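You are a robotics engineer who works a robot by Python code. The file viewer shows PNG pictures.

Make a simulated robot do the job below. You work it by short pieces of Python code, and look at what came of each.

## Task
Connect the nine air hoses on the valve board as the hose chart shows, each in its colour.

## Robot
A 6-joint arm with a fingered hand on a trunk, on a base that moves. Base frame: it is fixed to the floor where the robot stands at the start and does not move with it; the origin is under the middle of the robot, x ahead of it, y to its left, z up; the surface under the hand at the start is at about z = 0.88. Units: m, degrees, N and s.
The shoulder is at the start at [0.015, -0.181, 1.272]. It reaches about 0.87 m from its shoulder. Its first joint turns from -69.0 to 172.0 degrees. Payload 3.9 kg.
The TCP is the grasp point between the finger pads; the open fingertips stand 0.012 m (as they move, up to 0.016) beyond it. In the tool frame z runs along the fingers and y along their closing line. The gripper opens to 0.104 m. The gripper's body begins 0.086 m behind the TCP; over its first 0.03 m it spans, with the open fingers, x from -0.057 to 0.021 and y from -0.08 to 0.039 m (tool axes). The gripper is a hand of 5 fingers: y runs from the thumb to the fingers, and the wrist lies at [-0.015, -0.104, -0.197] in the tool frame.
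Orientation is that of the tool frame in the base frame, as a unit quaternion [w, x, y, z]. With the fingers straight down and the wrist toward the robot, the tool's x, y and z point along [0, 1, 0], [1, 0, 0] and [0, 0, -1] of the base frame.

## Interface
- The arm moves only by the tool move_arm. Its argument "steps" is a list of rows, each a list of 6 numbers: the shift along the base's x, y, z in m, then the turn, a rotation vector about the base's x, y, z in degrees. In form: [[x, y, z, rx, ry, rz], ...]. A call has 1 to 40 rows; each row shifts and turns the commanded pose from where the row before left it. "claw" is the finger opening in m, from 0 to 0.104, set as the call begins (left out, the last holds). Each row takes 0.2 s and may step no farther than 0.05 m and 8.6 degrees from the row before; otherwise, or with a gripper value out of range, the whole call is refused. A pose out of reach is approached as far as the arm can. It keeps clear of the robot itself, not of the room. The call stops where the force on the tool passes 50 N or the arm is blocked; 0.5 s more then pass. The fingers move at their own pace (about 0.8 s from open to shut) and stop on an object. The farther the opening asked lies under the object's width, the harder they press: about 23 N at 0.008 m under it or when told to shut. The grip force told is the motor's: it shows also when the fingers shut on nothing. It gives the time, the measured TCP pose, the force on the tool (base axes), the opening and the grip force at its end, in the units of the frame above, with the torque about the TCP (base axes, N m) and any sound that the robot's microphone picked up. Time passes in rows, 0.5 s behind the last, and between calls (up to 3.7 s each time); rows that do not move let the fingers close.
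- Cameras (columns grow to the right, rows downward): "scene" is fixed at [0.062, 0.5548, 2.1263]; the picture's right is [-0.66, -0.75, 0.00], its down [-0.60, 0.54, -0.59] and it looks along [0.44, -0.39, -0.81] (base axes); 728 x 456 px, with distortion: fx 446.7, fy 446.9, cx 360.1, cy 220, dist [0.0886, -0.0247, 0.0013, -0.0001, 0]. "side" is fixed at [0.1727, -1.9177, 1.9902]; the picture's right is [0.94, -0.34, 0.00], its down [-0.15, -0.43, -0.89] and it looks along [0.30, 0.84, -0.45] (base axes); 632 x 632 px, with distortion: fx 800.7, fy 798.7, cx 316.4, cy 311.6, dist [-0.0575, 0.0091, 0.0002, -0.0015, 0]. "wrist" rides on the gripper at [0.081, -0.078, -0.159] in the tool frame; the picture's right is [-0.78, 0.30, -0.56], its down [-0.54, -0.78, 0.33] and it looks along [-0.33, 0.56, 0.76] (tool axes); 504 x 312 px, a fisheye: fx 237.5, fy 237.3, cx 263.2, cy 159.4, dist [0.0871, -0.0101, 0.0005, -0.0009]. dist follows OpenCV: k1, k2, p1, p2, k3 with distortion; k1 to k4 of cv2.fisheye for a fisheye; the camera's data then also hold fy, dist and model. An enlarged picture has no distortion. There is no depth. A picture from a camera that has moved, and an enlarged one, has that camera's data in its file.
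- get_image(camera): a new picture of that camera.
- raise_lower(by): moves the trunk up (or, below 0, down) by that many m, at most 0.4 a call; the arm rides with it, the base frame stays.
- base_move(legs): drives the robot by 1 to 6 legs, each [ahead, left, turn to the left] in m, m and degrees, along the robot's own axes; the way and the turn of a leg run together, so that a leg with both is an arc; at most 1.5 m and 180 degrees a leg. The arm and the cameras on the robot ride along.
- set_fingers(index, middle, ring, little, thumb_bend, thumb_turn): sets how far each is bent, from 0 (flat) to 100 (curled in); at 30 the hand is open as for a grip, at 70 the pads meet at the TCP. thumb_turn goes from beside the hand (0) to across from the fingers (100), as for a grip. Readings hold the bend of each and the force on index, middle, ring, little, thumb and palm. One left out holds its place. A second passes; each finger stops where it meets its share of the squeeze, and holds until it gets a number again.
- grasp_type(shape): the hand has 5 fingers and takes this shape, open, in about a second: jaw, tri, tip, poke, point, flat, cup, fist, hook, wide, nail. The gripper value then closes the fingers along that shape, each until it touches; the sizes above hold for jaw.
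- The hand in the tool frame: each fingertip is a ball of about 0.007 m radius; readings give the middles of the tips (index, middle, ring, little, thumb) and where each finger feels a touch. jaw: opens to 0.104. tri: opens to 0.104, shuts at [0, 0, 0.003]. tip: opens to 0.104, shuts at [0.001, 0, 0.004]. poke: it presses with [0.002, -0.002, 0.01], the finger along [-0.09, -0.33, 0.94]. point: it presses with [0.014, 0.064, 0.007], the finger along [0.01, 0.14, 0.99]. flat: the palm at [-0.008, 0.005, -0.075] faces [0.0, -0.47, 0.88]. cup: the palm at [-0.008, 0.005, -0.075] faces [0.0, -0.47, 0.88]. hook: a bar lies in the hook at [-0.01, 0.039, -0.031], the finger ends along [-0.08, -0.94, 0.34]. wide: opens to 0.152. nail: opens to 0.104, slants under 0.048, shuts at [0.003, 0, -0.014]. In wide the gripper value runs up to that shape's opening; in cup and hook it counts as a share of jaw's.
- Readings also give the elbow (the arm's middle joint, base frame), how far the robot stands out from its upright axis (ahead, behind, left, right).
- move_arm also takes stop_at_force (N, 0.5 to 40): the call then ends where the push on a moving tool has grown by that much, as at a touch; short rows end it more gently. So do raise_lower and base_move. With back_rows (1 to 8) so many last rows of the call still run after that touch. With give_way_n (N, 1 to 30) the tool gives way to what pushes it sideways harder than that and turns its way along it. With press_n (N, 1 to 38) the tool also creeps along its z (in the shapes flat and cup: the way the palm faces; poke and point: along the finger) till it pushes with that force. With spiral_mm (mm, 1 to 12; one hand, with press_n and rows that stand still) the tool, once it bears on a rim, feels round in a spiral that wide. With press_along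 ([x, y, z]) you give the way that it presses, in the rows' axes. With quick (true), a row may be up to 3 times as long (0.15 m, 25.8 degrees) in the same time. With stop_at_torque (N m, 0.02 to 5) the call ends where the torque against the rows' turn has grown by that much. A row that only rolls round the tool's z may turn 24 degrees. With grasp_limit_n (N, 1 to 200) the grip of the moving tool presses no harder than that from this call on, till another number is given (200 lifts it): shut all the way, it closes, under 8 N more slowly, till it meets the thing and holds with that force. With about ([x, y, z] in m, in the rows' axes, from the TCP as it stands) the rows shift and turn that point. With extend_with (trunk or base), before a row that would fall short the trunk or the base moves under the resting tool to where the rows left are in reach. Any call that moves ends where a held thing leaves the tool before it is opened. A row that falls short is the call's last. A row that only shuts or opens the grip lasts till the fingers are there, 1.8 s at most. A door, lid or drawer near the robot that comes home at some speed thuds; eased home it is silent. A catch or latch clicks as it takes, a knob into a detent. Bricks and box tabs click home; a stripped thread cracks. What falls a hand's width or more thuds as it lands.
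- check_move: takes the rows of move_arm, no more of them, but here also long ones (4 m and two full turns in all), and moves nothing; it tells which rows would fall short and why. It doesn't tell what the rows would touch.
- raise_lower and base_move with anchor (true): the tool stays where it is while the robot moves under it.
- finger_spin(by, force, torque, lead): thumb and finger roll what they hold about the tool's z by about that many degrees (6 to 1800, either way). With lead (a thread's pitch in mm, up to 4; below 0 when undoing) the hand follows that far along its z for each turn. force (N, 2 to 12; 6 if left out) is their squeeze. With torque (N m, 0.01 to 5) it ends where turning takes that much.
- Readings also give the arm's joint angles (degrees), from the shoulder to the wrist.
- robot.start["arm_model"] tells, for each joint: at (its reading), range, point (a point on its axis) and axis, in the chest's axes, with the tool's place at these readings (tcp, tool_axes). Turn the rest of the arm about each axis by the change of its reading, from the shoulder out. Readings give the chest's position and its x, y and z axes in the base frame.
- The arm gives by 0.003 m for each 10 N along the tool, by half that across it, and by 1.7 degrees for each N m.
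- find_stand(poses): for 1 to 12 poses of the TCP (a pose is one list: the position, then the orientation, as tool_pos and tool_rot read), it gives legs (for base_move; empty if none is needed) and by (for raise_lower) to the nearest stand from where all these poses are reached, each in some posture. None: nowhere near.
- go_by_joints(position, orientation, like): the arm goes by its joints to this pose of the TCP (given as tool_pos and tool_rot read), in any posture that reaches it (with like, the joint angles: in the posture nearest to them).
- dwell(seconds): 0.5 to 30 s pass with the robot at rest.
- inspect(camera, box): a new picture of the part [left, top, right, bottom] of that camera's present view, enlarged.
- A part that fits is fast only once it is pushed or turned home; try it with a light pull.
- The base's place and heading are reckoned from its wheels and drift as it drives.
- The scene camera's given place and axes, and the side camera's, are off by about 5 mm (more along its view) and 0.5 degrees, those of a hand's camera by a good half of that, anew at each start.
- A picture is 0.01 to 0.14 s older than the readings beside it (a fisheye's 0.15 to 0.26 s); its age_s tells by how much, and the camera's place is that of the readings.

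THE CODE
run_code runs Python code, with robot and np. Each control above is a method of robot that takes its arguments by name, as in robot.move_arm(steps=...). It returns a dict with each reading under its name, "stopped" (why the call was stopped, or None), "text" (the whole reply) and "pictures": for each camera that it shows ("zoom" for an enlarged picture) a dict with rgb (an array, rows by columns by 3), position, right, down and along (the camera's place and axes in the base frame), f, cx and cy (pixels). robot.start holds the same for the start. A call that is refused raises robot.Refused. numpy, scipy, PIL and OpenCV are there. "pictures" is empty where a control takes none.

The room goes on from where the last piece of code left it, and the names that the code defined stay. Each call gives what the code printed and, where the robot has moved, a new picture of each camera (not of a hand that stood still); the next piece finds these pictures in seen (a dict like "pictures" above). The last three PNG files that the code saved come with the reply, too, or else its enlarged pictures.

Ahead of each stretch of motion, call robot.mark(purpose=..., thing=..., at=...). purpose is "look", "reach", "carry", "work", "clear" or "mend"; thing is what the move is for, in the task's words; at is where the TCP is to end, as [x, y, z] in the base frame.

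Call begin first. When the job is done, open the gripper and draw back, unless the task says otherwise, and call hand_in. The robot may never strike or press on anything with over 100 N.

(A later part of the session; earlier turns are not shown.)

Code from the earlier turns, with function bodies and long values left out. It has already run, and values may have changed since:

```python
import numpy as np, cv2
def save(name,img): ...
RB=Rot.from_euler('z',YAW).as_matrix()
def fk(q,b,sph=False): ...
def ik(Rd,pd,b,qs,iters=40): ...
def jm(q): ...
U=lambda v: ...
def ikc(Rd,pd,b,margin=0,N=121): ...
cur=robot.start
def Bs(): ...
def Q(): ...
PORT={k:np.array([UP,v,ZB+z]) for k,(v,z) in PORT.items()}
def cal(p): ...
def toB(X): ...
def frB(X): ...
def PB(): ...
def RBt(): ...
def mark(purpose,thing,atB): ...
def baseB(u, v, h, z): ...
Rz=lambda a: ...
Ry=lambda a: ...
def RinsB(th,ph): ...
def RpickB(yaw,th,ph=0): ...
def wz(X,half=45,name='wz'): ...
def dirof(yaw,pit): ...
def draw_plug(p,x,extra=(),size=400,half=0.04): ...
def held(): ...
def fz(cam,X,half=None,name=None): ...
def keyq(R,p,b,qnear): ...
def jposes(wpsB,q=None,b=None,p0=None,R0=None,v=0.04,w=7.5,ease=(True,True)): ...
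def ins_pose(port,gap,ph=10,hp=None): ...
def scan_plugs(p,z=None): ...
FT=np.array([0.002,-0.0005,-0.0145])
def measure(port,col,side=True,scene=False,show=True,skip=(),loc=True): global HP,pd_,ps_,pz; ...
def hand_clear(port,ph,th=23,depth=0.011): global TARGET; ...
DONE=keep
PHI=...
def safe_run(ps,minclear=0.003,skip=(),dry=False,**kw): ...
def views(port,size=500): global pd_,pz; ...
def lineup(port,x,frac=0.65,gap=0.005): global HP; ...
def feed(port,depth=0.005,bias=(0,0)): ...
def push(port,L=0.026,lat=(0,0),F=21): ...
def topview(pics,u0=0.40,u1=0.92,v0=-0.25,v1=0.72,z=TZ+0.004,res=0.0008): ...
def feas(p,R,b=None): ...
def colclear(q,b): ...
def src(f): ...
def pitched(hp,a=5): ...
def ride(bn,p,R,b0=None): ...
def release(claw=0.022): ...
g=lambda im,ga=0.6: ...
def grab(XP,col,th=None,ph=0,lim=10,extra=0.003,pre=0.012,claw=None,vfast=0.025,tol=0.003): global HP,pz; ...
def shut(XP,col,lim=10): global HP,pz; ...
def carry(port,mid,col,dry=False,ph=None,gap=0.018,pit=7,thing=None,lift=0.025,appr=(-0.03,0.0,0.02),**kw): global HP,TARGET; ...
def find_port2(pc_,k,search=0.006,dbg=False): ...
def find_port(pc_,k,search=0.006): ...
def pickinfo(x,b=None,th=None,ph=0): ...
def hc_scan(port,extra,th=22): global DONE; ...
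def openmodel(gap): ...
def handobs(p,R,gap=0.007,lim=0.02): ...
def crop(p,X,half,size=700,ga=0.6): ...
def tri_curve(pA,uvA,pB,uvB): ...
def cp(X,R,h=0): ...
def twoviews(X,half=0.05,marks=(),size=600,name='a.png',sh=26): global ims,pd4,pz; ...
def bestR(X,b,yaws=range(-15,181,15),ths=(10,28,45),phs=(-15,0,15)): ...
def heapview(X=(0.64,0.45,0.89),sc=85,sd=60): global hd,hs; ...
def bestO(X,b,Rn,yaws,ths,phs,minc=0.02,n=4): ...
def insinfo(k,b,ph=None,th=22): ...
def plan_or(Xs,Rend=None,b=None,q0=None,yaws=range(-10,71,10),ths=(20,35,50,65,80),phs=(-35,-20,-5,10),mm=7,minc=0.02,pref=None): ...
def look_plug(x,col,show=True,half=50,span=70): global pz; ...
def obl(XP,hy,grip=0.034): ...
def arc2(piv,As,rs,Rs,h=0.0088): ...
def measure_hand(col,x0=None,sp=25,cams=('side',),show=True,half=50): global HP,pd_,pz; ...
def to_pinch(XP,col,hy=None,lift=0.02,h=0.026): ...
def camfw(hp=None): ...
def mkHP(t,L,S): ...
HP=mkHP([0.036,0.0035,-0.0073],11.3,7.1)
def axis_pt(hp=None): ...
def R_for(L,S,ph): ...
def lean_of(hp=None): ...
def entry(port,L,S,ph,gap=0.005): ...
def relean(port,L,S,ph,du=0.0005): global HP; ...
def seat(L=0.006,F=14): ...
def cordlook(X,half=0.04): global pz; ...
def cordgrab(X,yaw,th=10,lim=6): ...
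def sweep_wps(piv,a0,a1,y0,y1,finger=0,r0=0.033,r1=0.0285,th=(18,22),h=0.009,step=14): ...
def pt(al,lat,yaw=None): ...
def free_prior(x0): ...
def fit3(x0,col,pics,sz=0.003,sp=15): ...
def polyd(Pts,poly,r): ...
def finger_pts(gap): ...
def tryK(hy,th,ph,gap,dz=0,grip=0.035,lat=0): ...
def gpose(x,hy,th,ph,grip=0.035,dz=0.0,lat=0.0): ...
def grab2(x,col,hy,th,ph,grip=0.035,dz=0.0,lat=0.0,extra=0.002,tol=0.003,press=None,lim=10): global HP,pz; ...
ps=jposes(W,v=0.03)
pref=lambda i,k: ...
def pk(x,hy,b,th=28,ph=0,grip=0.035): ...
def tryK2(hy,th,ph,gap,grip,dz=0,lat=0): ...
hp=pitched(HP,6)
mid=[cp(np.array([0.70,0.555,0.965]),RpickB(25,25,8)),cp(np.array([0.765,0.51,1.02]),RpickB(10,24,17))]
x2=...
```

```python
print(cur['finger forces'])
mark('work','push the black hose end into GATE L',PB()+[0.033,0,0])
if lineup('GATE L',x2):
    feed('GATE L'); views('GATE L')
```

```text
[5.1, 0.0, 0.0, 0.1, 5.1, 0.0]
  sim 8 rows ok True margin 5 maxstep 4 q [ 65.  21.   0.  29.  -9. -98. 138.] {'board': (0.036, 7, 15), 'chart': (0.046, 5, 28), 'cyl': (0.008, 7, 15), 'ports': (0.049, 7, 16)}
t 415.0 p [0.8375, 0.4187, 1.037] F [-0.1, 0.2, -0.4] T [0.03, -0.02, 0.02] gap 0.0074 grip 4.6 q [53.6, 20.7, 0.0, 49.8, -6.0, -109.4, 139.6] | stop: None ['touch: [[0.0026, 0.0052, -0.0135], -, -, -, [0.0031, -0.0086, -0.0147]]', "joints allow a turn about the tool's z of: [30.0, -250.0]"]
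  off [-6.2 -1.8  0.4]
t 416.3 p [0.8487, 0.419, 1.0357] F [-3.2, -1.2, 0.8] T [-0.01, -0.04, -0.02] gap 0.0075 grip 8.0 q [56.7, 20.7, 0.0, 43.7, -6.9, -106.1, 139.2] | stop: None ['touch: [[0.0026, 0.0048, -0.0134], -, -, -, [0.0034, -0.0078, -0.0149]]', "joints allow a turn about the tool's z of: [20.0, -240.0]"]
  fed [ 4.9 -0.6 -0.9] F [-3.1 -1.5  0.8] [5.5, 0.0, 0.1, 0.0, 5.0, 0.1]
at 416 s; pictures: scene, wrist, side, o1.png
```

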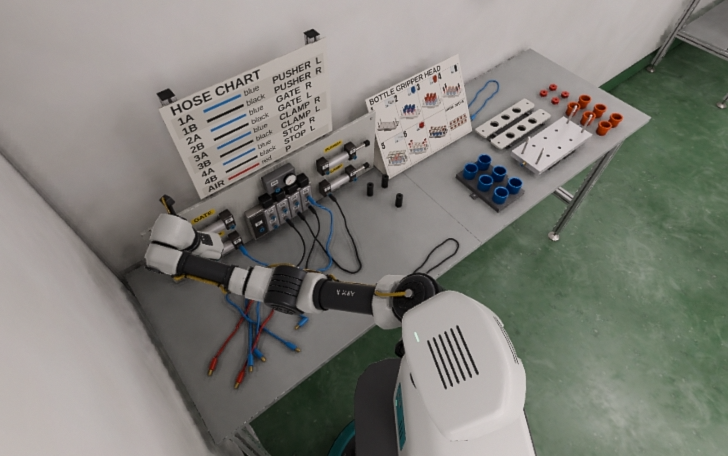

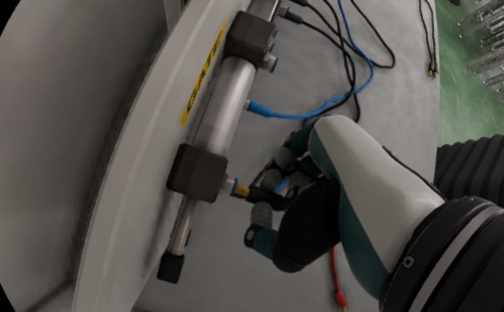

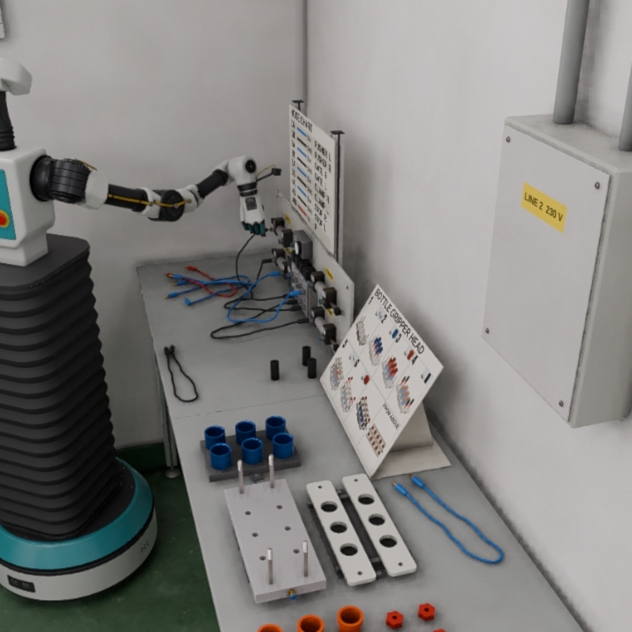

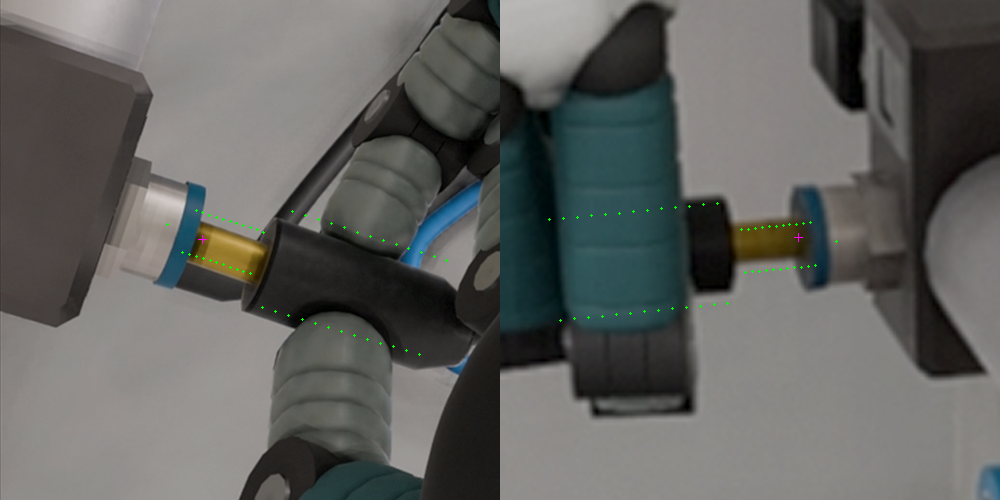

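```python
ok=push('GATE L',L=0.022); print(ok); views('GATE L')
```

```text
t 418.3 p [0.8627, 0.4193, 1.0359] F [-21.8, 0.3, -0.6] T [-0.01, -0.28, -0.17] gap 0.0066 grip 21.6 q [64.3, 21.0, 0.0, 28.4, -8.9, -98.3, 138.5] | stop: None ['touch: [[0.0037, 0.0054, -0.0146], -, -, -, [-0.0005, -0.0068, -0.0151]]', "joints allow a turn about the tool's z of: [0.0, -220.0]", 'heard: snap']
  pushed [13.9  1.5  0.2] F [-21.7  -1.5  -0.6] [21.4, 0.1, 0.0, 0.1, 20.5, 0.1]
True
at 418 s; pictures: scene, wrist, side, o1.png
```

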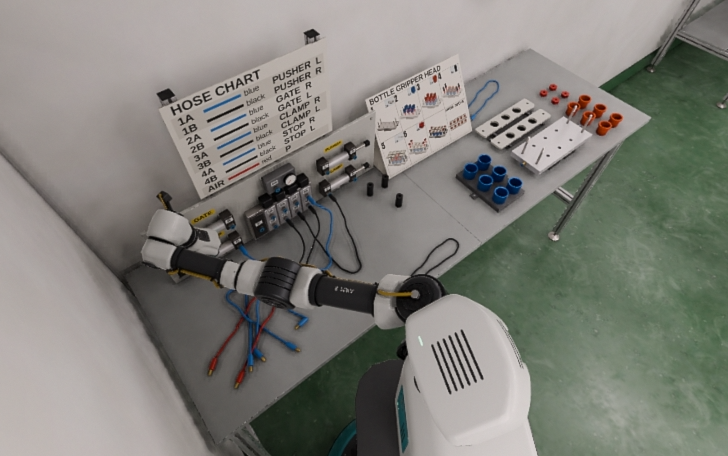

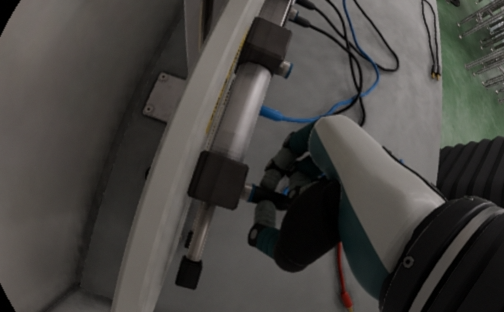

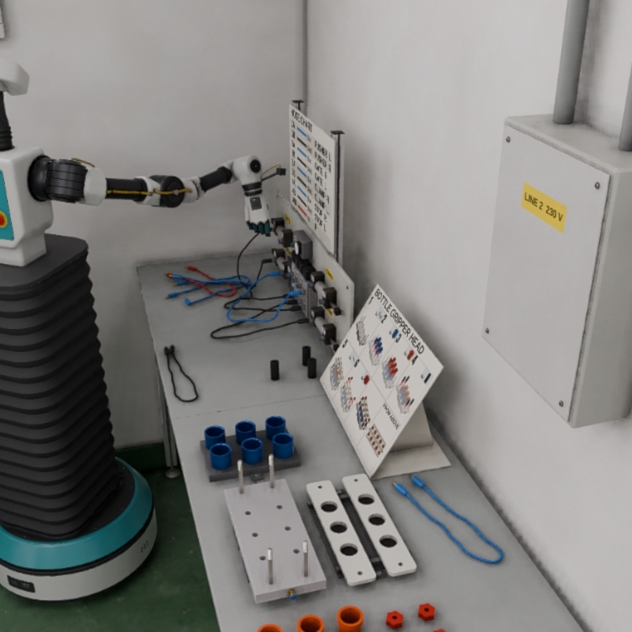

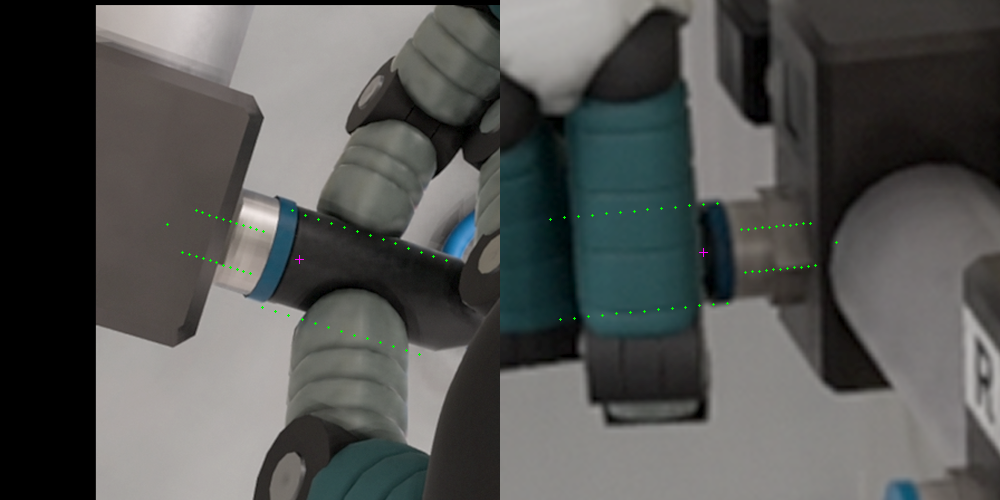

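```python
DONE.add('GATE L'); TARGET=None; release(0.024)
hs=fz('scene',np.array([0.55,0.45,0.89]),half=55); save('a.png',topview([cal(hs)],u0=0.40,u1=0.75,v0=0.28,v1=0.68,res=0.0005))
for c_,x_,n_,s_ in scan_plugs(cal(hs)): 
    if n_>25: print(c_,x_.round(4),n_,s_)
print(PB(),Q())
```

```text
t 419.1 p [0.8707, 0.4176, 1.0368] F [-0.6, 0.5, 0.1] T [0.0, -0.02, 0.03] gap 0.0237 grip 0.0 q [64.3, 21.1, 0.0, 29.2, -9.1, -98.4, 138.4] | stop: None ["joints allow a turn about the tool's z of: [0.0, -220.0]"]
blue [ 0.5357  0.3872  0.889  96.8253  0.0165] 55 0.92
black [  0.625    0.5573   0.889  299.0338  -0.0093] 30 0.59
blue [  0.4734   0.4113   0.889  202.9761   0.0231] 56 1.0
black [  0.6031   0.5976   0.889  117.5089  -0.0082] 30 0.59
blue [  0.5106   0.5009   0.889  189.8909   0.0227] 56 1.0
blue [  0.5099   0.546    0.889  151.5242   0.0204] 56 0.99
[0.8411 0.4934 1.0376] [ 64.3  21.1   0.   29.2  -9.1 -98.4 138.4]
at 419 s; pictures: scene, wrist, side, a.png
```

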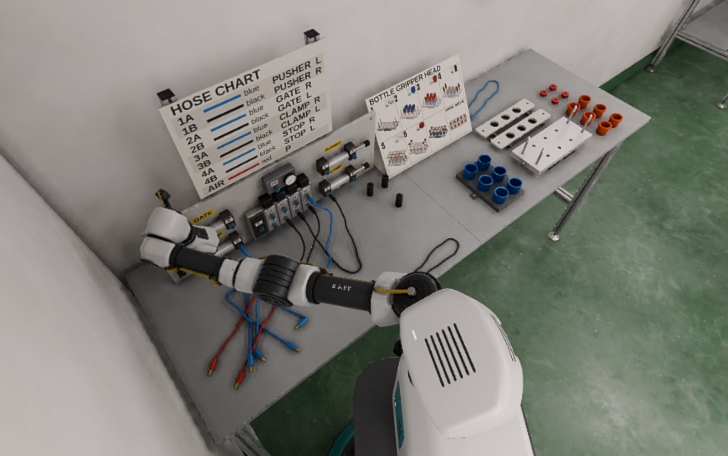

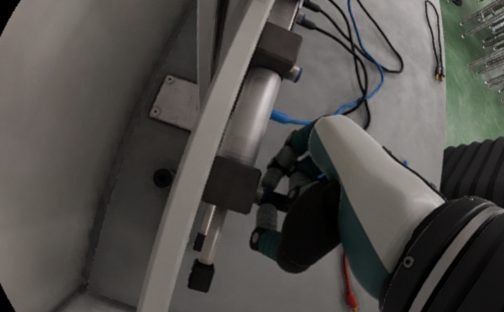

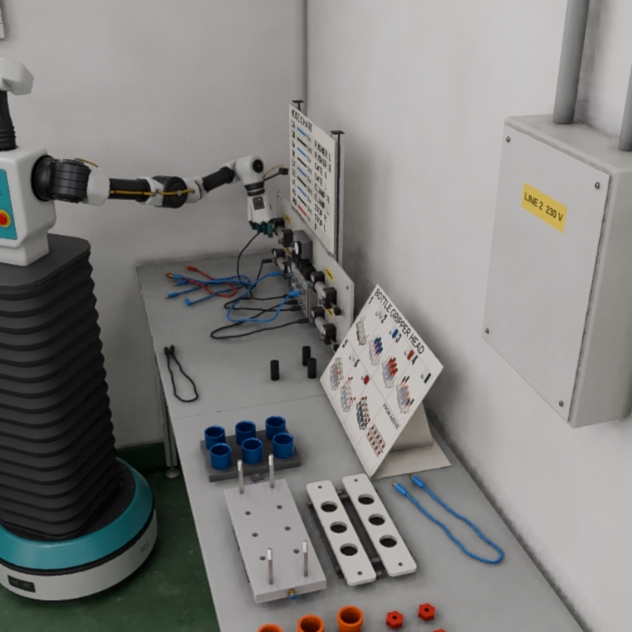

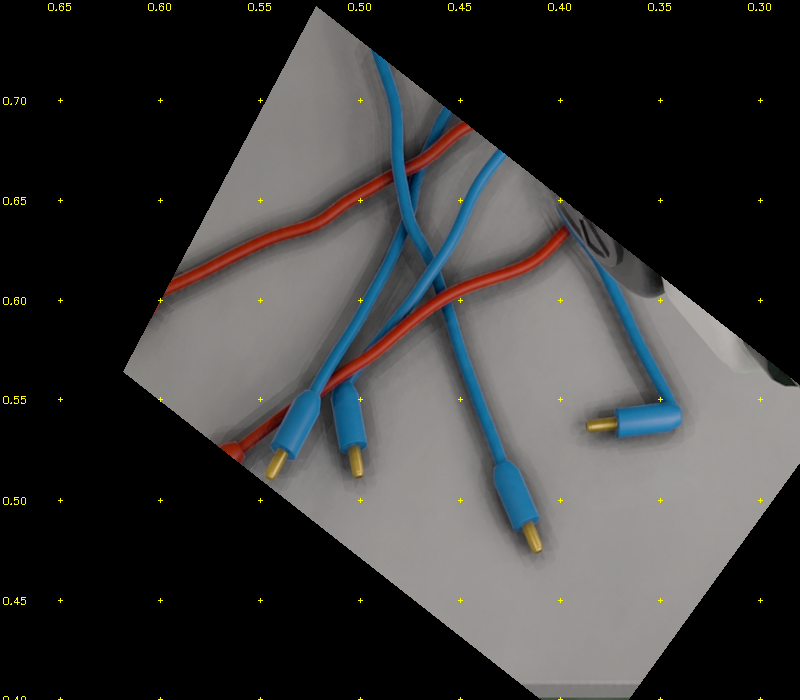

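```python
C1=np.array([0.4734,0.4113,0.889,203,0]); pC,RC=gpose(C1,198,28,0,0.036)
R0=RBt(); p0=PB(); up=U(-R0[:,2]-np.array([1,0,0])*(-R0[:,2][0]))
w=[(p0+up*0.014-[0.014,0,0],R0),(p0+up*0.026-[0.04,0,0],Rz(8)@Ry(-6)@R0),(np.array([0.745,0.485,1.075]),RpickB(45,30,10)),(np.array([0.62,0.46,1.03]),RpickB(120,28,0)),(pC+[0.005,0,0.06],RC),(pC+[0,0,0.028],RC)]
ps=jposes(w); mark('reach','blue hose plug for CLAMP R',pC)
safe_run(ps,skip=('plugs',),claw=0.023,dry=True)
```

```text
Traceback (most recent call last):
  File "code269", line 4, in <module>
    ps=jposes(w); mark('reach','blue hose plug for CLAMP R',pC)
  File "code57", line 14, in jposes
    Rl=Rl if R is None else R; qs.append(keyq(Rl,p,b,qs[-1]))
                                         ~~~~^^^^^^^^^^^^^^^
  File "code57", line 7, in keyq
    if not ok: raise RuntimeError('no IK at %s'%toB(p))
               ^^^^^^^^^^^^^^^^^^^^^^^^^^^^^^^^^^^^^^^^
RuntimeError: no IK at [0.62 0.46 1.03]
at 419 s; pictures: none, as the robot has not moved
```

```python
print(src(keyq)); print(robot.start['arm_model']['range'])
for p_,R_ in w: 
    q=feas(p_,R_); print(p_.round(3),None if q is None else (q.round(0),round(colclear(q,Bs())*1000)))
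for y in (80,100,120,140,160):
    for th in (10,28):
        q=feas(np.array([0.62,0.46,1.0]),RpickB(y,th,0)); print(y,th,None if q is None else q.round(0))
```

```text
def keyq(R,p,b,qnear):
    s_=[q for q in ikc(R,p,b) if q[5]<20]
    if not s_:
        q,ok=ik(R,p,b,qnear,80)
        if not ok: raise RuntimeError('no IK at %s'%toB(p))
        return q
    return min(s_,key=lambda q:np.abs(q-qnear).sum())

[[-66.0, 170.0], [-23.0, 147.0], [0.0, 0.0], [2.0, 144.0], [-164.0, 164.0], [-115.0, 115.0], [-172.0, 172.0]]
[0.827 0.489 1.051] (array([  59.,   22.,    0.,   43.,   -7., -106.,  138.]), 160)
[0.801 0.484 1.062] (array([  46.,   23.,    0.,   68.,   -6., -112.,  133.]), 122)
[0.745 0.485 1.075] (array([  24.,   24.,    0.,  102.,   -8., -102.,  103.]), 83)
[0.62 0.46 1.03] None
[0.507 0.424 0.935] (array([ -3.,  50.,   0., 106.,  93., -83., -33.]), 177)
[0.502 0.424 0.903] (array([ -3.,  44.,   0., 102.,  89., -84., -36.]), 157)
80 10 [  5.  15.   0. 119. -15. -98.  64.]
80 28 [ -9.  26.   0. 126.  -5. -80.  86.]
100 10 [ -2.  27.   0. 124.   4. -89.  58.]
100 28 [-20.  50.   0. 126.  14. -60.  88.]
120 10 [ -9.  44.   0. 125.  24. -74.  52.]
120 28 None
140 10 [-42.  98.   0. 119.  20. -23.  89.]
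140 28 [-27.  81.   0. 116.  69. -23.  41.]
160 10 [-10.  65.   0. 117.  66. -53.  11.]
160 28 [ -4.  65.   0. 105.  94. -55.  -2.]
at 419 s; pictures: none, as the robot has not moved
```

```python
w2=w[:3]+[(pC+[0.005,0,0.06],RC),(pC+[0,0,0.028],RC)]
ps=jposes(w2); safe_run(ps,skip=('plugs',),claw=0.023,dry=True)
```

```text
sim 34 rows ok True margin 3 maxstep 11 q [ -3.  44.   0. 102.  89. -84. -36.] {'board': (0.04, 0, 15), 'chart': (0.042, 1, 28), 'cyl': (0.011, 0, 15), 'ports': (0.018, 0, 18), 'table': (0.031, 33, 24)}
    (0.84,0.49,1.04) (0.80,0.48,1.06) (0.77,0.49,1.08) (0.75,0.49,1.08) (0.73,0.47,1.03) (0.70,0.46,0.99) (0.66,0.45,0.95) (0.62,0.45,0.93) (0.58,0.44,0.92) (0.54,0.43,0.92) (0.51,0.43,0.93) (0.50,0.42,0.90)
NOT RUN True {} every row is in reach
at 419 s; pictures: scene, wrist, side
```

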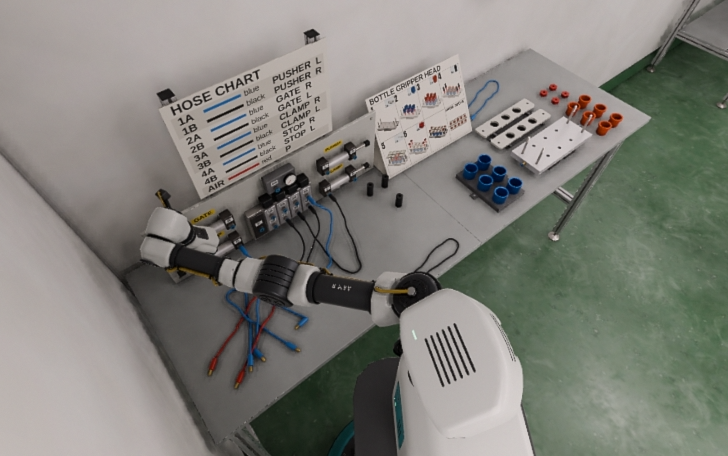

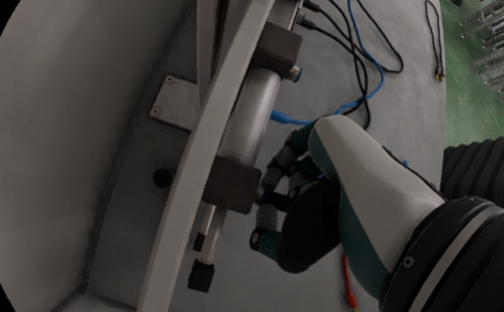

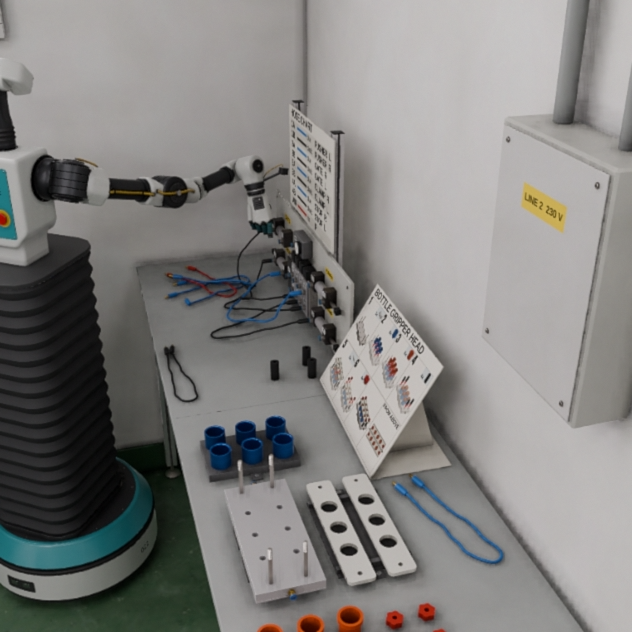

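```python
qa=feas(*w[2]); qb=feas(*w2[3]); Rm,pm=fk(0.5*(qa+qb),Bs()); Rm=RB.T@Rm; pm=toB(pm); print(pm)
w3=w[:3]+[(pm+[0,0,0.085],Rm)]+w2[3:]
ps=jposes(w3)
if safe_run(ps,skip=('plugs',),claw=0.023):
    XP=look_plug(C1,'blue')
```

```text
[0.6288 0.4683 0.9562]
  sim 34 rows ok True margin 3 maxstep 11 q [ -3.  44.   0. 102.  89. -84. -36.] {'board': (0.04, 0, 15), 'chart': (0.042, 1, 28), 'cyl': (0.011, 0, 15), 'ports': (0.018, 0, 18), 'table': (0.031, 33, 24)}
    (0.84,0.49,1.04) (0.80,0.48,1.06) (0.77,0.49,1.07) (0.75,0.49,1.08) (0.73,0.48,1.07) (0.70,0.48,1.06) (0.67,0.48,1.06) (0.63,0.47,1.04) (0.59,0.46,1.02) (0.55,0.45,0.99) (0.51,0.43,0.96) (0.50,0.42,0.90)
t 427.1 p [0.5243, 0.3778, 0.9009] F [-0.5, -0.2, -0.4] T [-0.06, -0.01, 0.03] gap 0.0236 grip 0.1 q [-2.6, 43.0, 0.0, 101.9, 87.2, -85.5, -35.7] | stop: None ["joints allow a turn about the tool's z of: [110.0, -40.0]"]
plug [  0.4765   0.4088   0.889  202.3152   0.0421] [45] moved [ 3.1 -2.5 -0. ] -0.7 True
at 427 s; pictures: scene, wrist, side, o1.png
```

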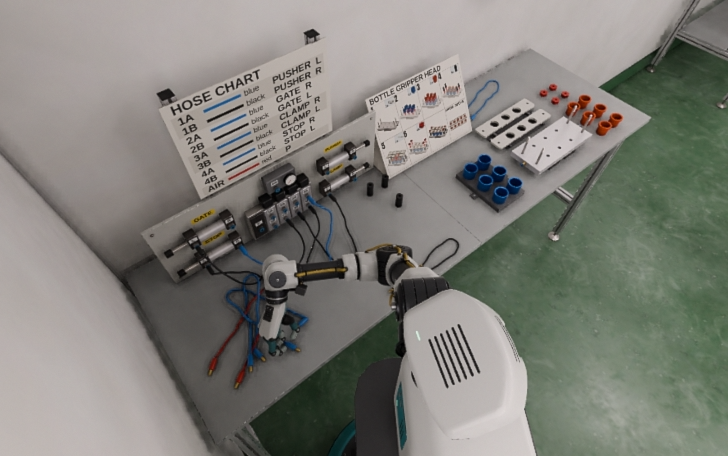

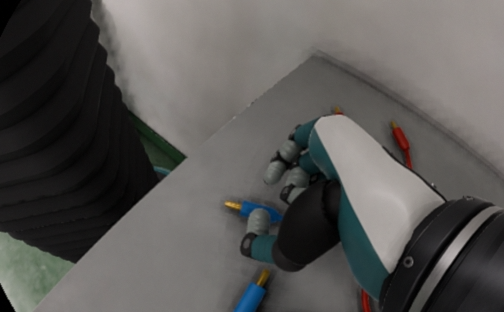

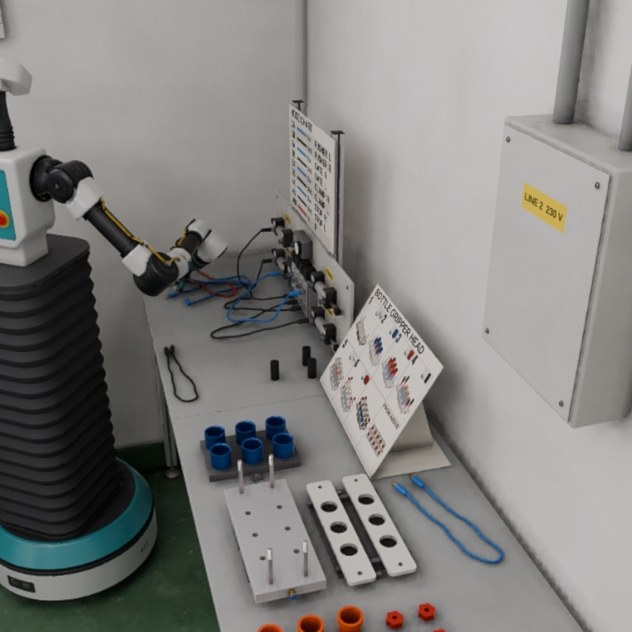

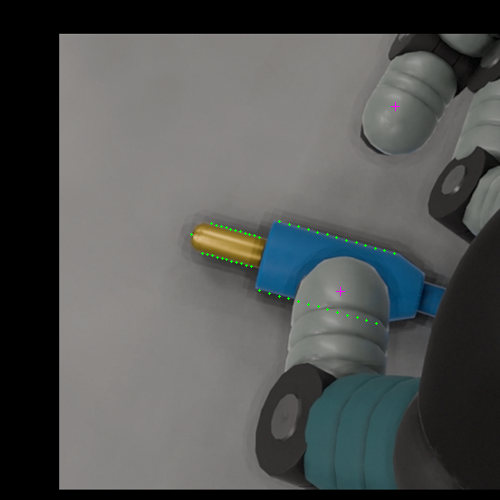

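```python
xg=obl(XP,199,0.0375)
print(grab(xg,'blue',extra=0.004)); print(camfw())
```

```text
t 429.3 p [0.5322, 0.3748, 0.8743] F [-0.1, -0.1, -0.1] T [-0.03, -0.03, 0.04] gap 0.0236 grip 0.0 q [-0.6, 39.4, 0.0, 95.9, 83.8, -87.8, -40.3] | stop: stopped in row 5: the force on the tool changed by as much as was asked; the commanded pose now lies on the row's line, as far along as the tool got ["joints allow a turn about the tool's z of: [120.0, -30.0]", "stopped in row 5: the force on the tool changed by as much as was asked; the commanded pose now lies on the row's line, as far along as the tool got"]
  down: err [ 1.2  0.5 -0.1] tips z [0.8889 0.8892] []
t 431.4 p [0.5317, 0.3736, 0.8746] F [0.6, 0.8, 1.3] T [0.01, -0.03, 0.01] gap 0.0068 grip 10.1 q [-0.6, 39.2, 0.0, 95.7, 83.7, -87.8, -40.5] | stop: None ['mean force: [0.12, -0.17, 2.28]', 'touch: [[0.0051, 0.0048, -0.013], -, -, -, [0.0041, -0.0082, -0.0134]]', "joints allow a turn about the tool's z of: [130.0, -30.0]"]
  closed [array([0.507 , 0.4264, 0.8893]), None, None, None, array([0.5122, 0.4144, 0.8892])] [9.9, 0.0, 0.0, 0.0, 10.1, 0.1]
in hand: tip [ 0.036  -0.0066  0.004 ] lean 28.1 skew -5.4 grip@36.2 mm, axis beyond contacts 0.4 mm, lateral -1.5
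True
-30.5
at 431 s; pictures: scene, wrist, side, o1.png
```

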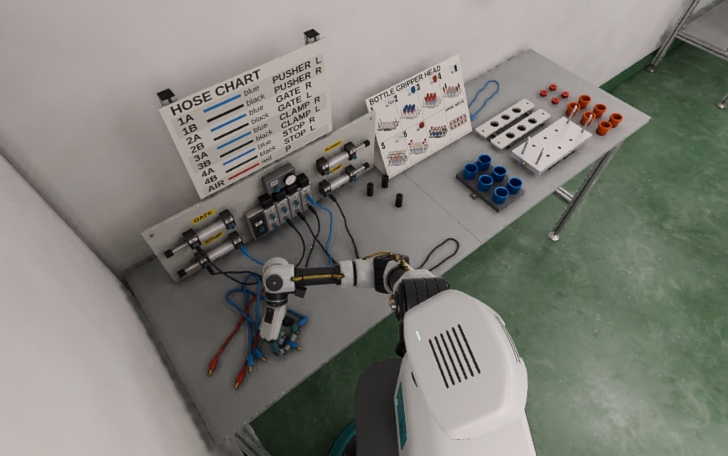

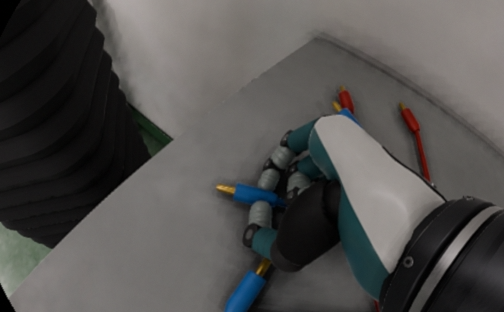

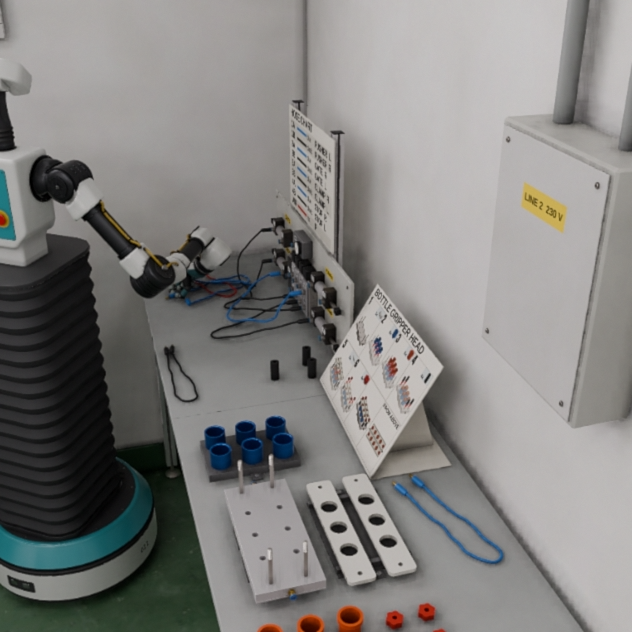

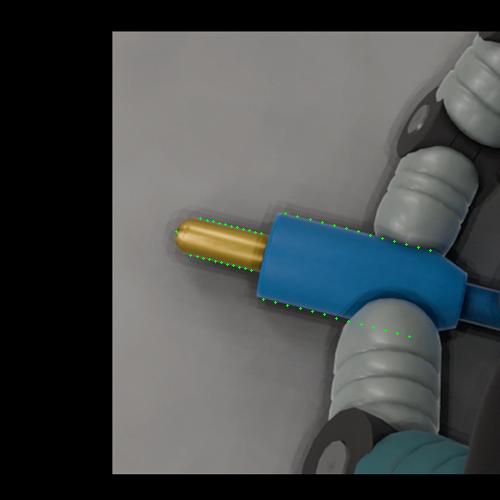

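```python
Xs=[np.array(x) for x in ([0.515,0.425,0.93],[0.55,0.435,1.01],[0.60,0.44,1.11],[0.64,0.44,1.22],[0.655,0.43,1.33],[0.655,0.42,1.44])]
pref=lambda i,k: (k[1]-[32,42,55,65,72,75][i])**2*1.0+abs(k[2])*3+(k[0]-[195,180,150,110,70,40][i])**2*0.05
W=plan_or(Xs,yaws=range(20,211,10),ths=(30,42,55,68,80),phs=(-30,-15,0,15,30),pref=pref)
for p_,R_ in W: print(feas(p_,R_).round(0))
ps=jposes(W,v=0.03); safe_run(ps,skip=('table',),dry=True)
```

```text
[((200, 30, 0), 26), ((190, 42, 0), 24), ((180, 55, 0), 20), ((170, 55, 0), 24), ((160, 68, 0), 22), ((160, 68, -15), 20)]
[  1.  45.   0.  99.  91. -89. -37.]
[  8.  53.   0.  94. 107. -91. -23.]
[ 18.  59.   0.  84. 121. -95.  -9.]
[ 26.  69.   0.  85. 128. -91.   2.]
[ 30.  78.   0.  82. 142. -86.  17.]
[ 46.  77.   0.  79. 144. -87.  18.]
  sim 21 rows ok True margin 20 maxstep 6 q [ 46.  77.   0.  79. 144. -87.  18.] {'chart': (0.051, 17, 29)}
    (0.52,0.43,0.95) (0.56,0.44,1.03) (0.59,0.44,1.11) (0.62,0.44,1.19) (0.64,0.44,1.27) (0.65,0.43,1.36) (0.64,0.43,1.43)
NOT RUN True {} every row is in reach
at 431 s; pictures: scene, wrist, side
```

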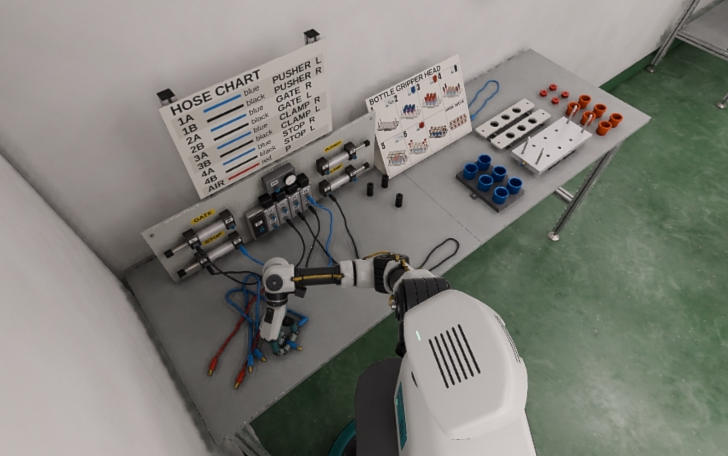

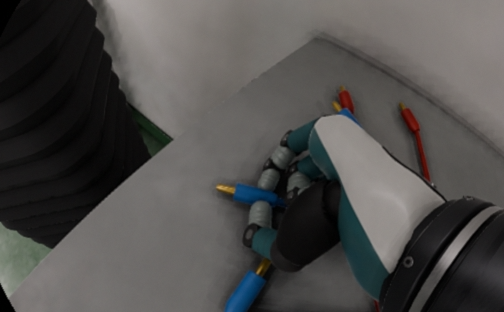

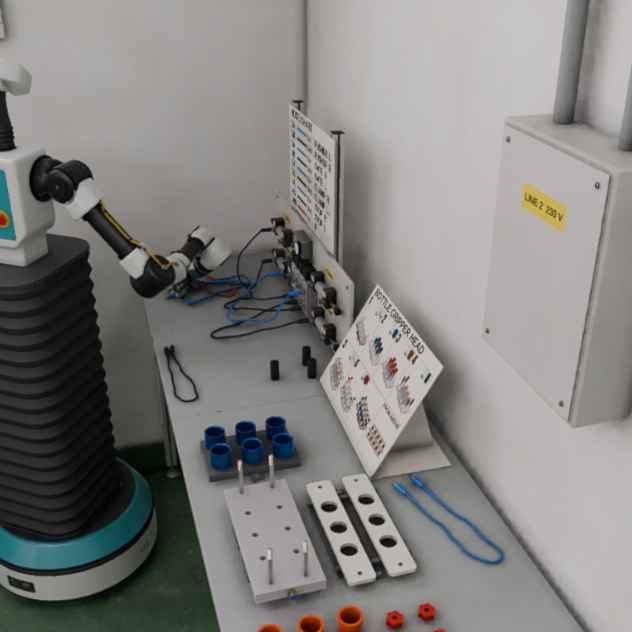

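```python
print('CLAMP R',[(ph,[hand_clear('CLAMP R',ph,th) for th in (22,28)]) for ph in (-15,-10,-5,0,5)])
print('3A',[(ph,[hand_clear('3A',ph,th) for th in (22,28)]) for ph in (-15,-10,-5,0,5,10)])
XF=np.array([0.50,0.33,0.889,125,0])
for u in (0.06,0.09,0.12):
  for v in (0.15,0.22,0.29,0.35):
    for h in (15,25,35,45):
        b=baseB(u,v,h,1.346); a=insinfo('CLAMP R',b,th=26); c=insinfo('3A',b,th=26); d=pk(XF,125,b)
        if None in a or None in c or d is None or a[0][0]<25 or c[0][0]<25: continue
        print((u,v,h),a,c,d)
```

```text
CLAMP R [(-15, [(-12, 'cyl', 28), (5, 'cyl', 28)]), (-10, [(-3, 'cyl', 28), (7, 'spacer', 24)]), (-5, [(6, 'cyl', 28), (6, 'spacer', 24)]), (0, [(9, 'spacer', 24), (5, 'spacer', 24)]), (5, [(7, 'spacer', 18), (4, 'spacer', 23)])]
3A [(-15, [(4, 'ports', 15), (5, 'ports', 15)]), (-10, [(4, 'ports', 15), (5, 'ports', 15)]), (-5, [(5, 'ports', 15), (6, 'ports', 15)]), (0, [(6, 'plugs', 20), (5, 'plugs', 20)]), (5, [(3, 'plugs', 20), (2, 'plugs', 20)]), (10, [(0, 'plugs', 20), (-1, 'plugs', 20)])]
(0.06, 0.22, 45) [(45, 43), (73, 32)] [(37, 29), (63, 16)] (29, 94, 115)
(0.06, 0.29, 45) [(40, 38), (70, 30)] [(48, 28), (72, 16)] (27, 140, 117)
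(0.09, 0.15, 45) [(59, 32), (81, 22)] [(38, 25), (62, 13)] (30, 10, 114)
(0.09, 0.22, 35) [(47, 42), (72, 31)] [(36, 30), (61, 19)] (29, 17, 115)
(0.09, 0.22, 45) [(60, 37), (82, 27)] [(52, 22), (73, 12)] (25, 80, 119)
(0.09, 0.29, 25) [(25, 23), (60, 41)] [(29, 27), (58, 26)] (31, 27, 113)
(0.09, 0.29, 35) [(44, 42), (71, 37)] [(47, 29), (70, 19)] (26, 93, 118)
(0.09, 0.29, 45) [(57, 40), (81, 18)] [(61, 22), (81, 11)] (24, 113, 120)
(0.09, 0.35, 35) [(36, 34), (67, 43)] [(53, 30), (75, 19)] (25, 134, 119)
(0.09, 0.35, 45) [(50, 42), (77, 10)] [(66, 23), (86, 13)] (15, 206, 103)
(0.12, 0.15, 35) [(59, 32), (79, 23)] [(34, 26), (58, 17)] (16, -85, 112)
(0.12, 0.15, 45) [(71, 27), (89, 19)] [(51, 18), (70, 10)] (26, -17, 118)
(0.12, 0.22, 25) [(48, 42), (71, 32)] [(33, 22), (59, 19)] (18, -73, 113)
(0.12, 0.22, 35) [(61, 36), (81, 27)] [(50, 24), (70, 16)] (25, -2, 119)
(0.12, 0.22, 45) [(72, 32), (91, 18)] [(63, 17), (80, 8)] (21, 59, 123)
(0.12, 0.29, 15) [(27, 25), (59, 42)] [(27, 19), (56, 16)] (21, -55, 112)
(0.12, 0.29, 25) [(46, 44), (70, 36)] [(46, 28), (68, 23)] (26, 19, 118)
(0.12, 0.29, 35) [(59, 42), (80, 33)] [(59, 23), (78, 15)] (22, 78, 122)
(0.12, 0.35, 25) [(39, 37), (67, 42)] [(52, 31), (73, 23)] (25, 90, 119)
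(0.12, 0.35, 35) [(53, 48), (77, 34)] [(65, 24), (83, 15)] (22, 109, 122)
at 431 s; pictures: none, as the robot has not moved
```

```python
b=Bs(); print(insinfo('CLAMP R',b,th=26),insinfo('3A',b,th=26),pk(XF,125,b))
for du in (0.002,-0.03,-0.06,-0.1):
    R_=RinsB(26,-3); print(du,[q.round(0) for q in ikc(RB@R_,frB(PORT['CLAMP R']+[du,0,0]-R_@FT),b)])
bn=baseB(0.09,0.29,42,1.346); print(insinfo('CLAMP R',bn,th=26),insinfo('3A',bn,th=26),pk(XF,125,bn),insinfo('1B',bn,th=26),insinfo('PUSHER R',bn,th=26))
```

```text
[(59, 21), None] [(73, 19), (94, 12)] None
0.002 [array([ -26.,   77.,    0.,   41., -130.,   50.,  -52.]), array([-33.,  70.,   0.,  59.,  35., -57., 151.])]
-0.03 []
-0.06 []
-0.1 []
[(53, 44), (78, 28)] [(57, 24), (77, 13)] (24, 111, 120) [(34, 32), (60, 21)] [(77, 34), None]
at 431 s; pictures: none, as the robot has not moved
```

```python
for X in ([0.65,0.43,1.44],[0.55,0.43,1.44],[0.65,0.44,1.22]):
    print(X)
    for th in (55,70,85):
        for ph in (-25,0,25):
            o=[]
            for y in (160,140,120,100,80,60,40,20):
                q=feas(*cp(np.array(X),RpickB(y,th,ph))); o.append('      -       ' if q is None else '%4d %4d (%2d)'%(q[4],q[5],jm(q)))
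            print(th,'%3d'%ph,'|'.join(o))
```

```text
[0.65, 0.43, 1.44]
55 -25       -       |      -       |      -       |      -       |      -       | -19 -112 ( 2)| -55 -101 (13)| -77  -97 (17)
55   0  117 -107 ( 7)|      -       |      -       |      -       |      -       |      -       |      -       |      -       
55  25       -       |      -       | 107  -96 (18)|      -       |      -       |      -       |      -       |      -       
70 -25  153  -79 (10)|      -       |      -       |      -       |      -       |      -       | -46  -93 (12)| -73  -87 (26)
70   0  131  -97 (17)|      -       |      -       |      -       |      -       |      -       | -40 -113 ( 1)| -67 -104 (10)
70  25       -       | 122  -94 (20)|      -       |      -       |      -       |      -       |      -       |      -       
85 -25  161  -81 ( 2)|      -       |      -       |      -       |      -       |      -       | -39  -82 ( 7)| -68  -76 (20)
85   0  146  -88 (17)|      -       |      -       |      -       |      -       |      -       | -39  -99 (10)| -67  -91 (23)
85  25  130 -106 ( 8)|      -       |      -       |      -       |      -       |      -       |      -       | -61 -107 ( 7)
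[0.55, 0.43, 1.44]
55 -25       -       |      -       |      -       |      -       |      -       | -54 -111 ( 0)| -80  -89 ( 1)| -98  -88 ( 3)
55   0       -       |      -       |      -       |      -       |      -       |      -       |      -       | -89 -111 ( 3)
55  25       -       |      -       |      -       |      -       |      -       |      -       |      -       |      -       
70 -25       -       |      -       |      -       |      -       |      -       |      -       |      -       |      -       
70   0       -       |      -       |      -       |      -       |      -       |      -       | -70 -105 ( 7)| -89  -94 ( 2)
70  25  138  -96 (18)|      -       |      -       |      -       |      -       |      -       |      -       |      -       
85 -25       -       |      -       |      -       |      -       |      -       |      -       |      -       |      -       
85   0       -       |      -       |      -       |      -       |      -       |      -       | -66  -85 ( 0)|      -       
85  25       -       |      -       |      -       |      -       |      -       |      -       | -65 -111 ( 3)| -85  -96 ( 1)
[0.65, 0.44, 1.22]
55 -25       -       |      -       |      -       |      -       |      -       | -32  -78 ( 8)| -58  -81 (18)| -77  -90 (23)
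55   0  137  -74 (26)|      -       |      -       |      -       |      -       |      -       | -37 -102 (12)| -59 -104 (10)
55  25  109 -105 ( 9)|      -       |      -       |      -       |      -       |      -       |      -       |      -       
70 -25  159  -78 ( 4)|      -       |      -       |      -       |      -       | -41  -66 (11)| -59  -69 (18)| -79  -79 (26)
70   0  142  -80 (21)|      -       |      -       |      -       |      -       |      -       | -42  -85 (12)| -65  -90 (24)
70  25  122  -97 (17)|      -       |      -       |      -       |      -       |      -       | -18 -102 ( 6)| -47 -103 (11)
85 -25  158  -89 ( 5)|      -       |      -       |      -       |      -       |      -       | -67  -60 (22)| -84  -70 (31)
85   0  150  -84 (13)|      -       |      -       |      -       |      -       |      -       | -52  -69 (16)| -73  -78 (26)
85  25  136  -89 (25)|      -       |      -       |      -       |      -       |      -       | -35  -85 (10)| -59  -88 (22)
at 431 s; pictures: none, as the robot has not moved
```

```python
def jmid(A,B,s=0.5,b=None):
    qa,qb=feas(*A,b),feas(*B,b); R_,p_=fk(qa*(1-s)+qb*s,Bs() if b is None else b); return toB(p_),RB.T@R_
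A=cp(np.array([0.515,0.425,0.935]),RpickB(197,28,0)); B=cp(np.array([0.64,0.44,1.15]),RpickB(35,55,-10))
pm,Rm=jmid(A,B); print(pm, (Rm@HP[1]).round(2), feas(*B).round(0))
W=[A,(np.array([0.595,0.44,1.04]),Rm),B,cp(np.array([0.635,0.43,1.28]),RpickB(25,72,-15)),cp(np.array([0.63,0.42,1.45]),RpickB(22,78,-18))]
print([None if feas(*x) is None else feas(*x).round(0) for x in W])
ps=jposes(W,v=0.03); safe_run(ps,skip=('table',),dry=True)
print([round(colclear(ik(R_,p_,Bs(),feas(toB(p_),RB.T@R_) if feas(toB(p_),RB.T@R_) is not None else Q())[0],Bs())*1000) for p_,R_ in ps[::3]])
```

```text
[0.6058 0.4822 0.9343] [-0.6   0.73 -0.32] [  6.   4.   0. 122. -56. -85. 107.]
[array([ -2.,  48.,   0., 103.,  92., -83., -34.]), array([ -9.,  61.,   0., 132.,  41., -82.,  63.]), array([  6.,   4.,   0., 122., -56., -85., 107.]), array([ 17.,   2.,   0., 126., -70., -82., 104.]), array([ 46.,   2.,   0., 125., -70., -86.,  78.])]
  sim 38 rows ok True margin 12 maxstep 11 q [ 46.   2.   0. 125. -70. -86.  78.] {}
    (0.51,0.42,0.92) (0.51,0.42,0.96) (0.52,0.42,0.99) (0.55,0.43,1.01) (0.60,0.44,1.04) (0.65,0.45,1.07) (0.67,0.45,1.08) (0.67,0.45,1.09) (0.65,0.45,1.11) (0.65,0.44,1.20) (0.65,0.43,1.29) (0.65,0.44,1.37) (0.64,0.42,1.45)
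NOT RUN True {} every row is in reach
[150, 190, 205, 210, 201, 195, 159, 97, 23, -29, -35, 1, 57]
at 431 s; pictures: scene, wrist, side
```

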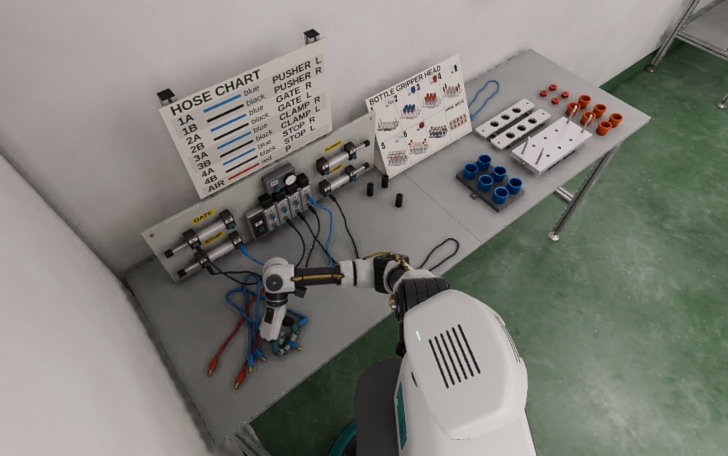

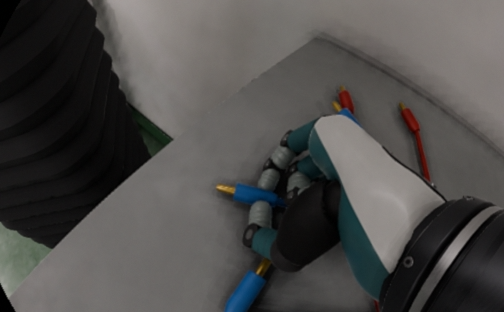

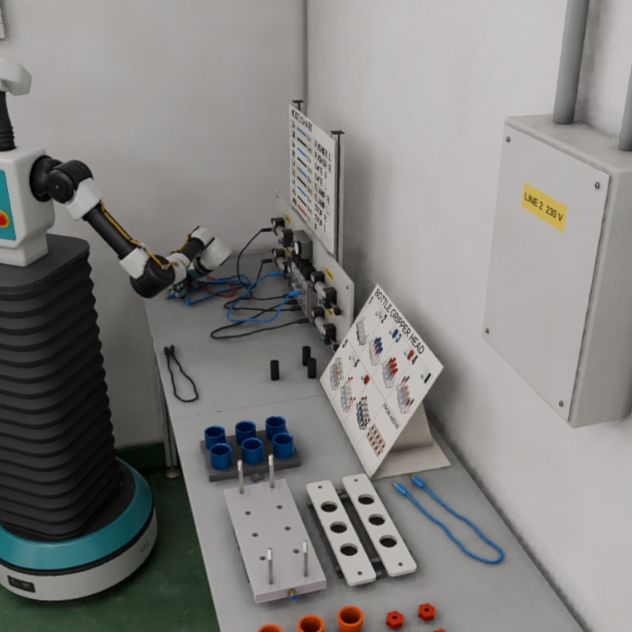

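```python
mark('carry','blue hose out of the heap, to CLAMP R',W[3][0])
safe_run(jposes(W[:4],v=0.028),skip=('table',))
heapview(X=(0.62,0.45,0.97),sc=90,sd=85); pz=wz(held()[:3]-0.02*dirof(*held()[3:]),half=45); save('c.png',draw_plug(cal(pz),held(),size=400,half=0.04))
```

```text
sim 32 rows ok True margin 12 maxstep 10 q [ 17.   2.   0. 126. -70. -82. 104.] {}
    (0.51,0.42,0.92) (0.51,0.42,0.96) (0.53,0.42,0.99) (0.55,0.43,1.01) (0.60,0.44,1.04) (0.65,0.45,1.07) (0.67,0.45,1.08) (0.67,0.45,1.09) (0.65,0.45,1.12) (0.65,0.44,1.20) (0.65,0.43,1.27)
t 439.0 p [0.674, 0.374, 1.272] F [-0.7, 0.5, -0.8] T [0.02, 0.0, 0.04] gap 0.0063 grip 9.9 q [16.6, 0.7, 0.0, 124.7, -70.5, -81.7, 103.7] | stop: None ['touch: [[0.0032, 0.0049, -0.0132], -, -, -, [0.0031, -0.0073, -0.0151]]', "joints allow a turn about the tool's z of: [50.0, -70.0]"]
at 440 s; pictures: scene, wrist, side, a.png, b.png, c.png
```

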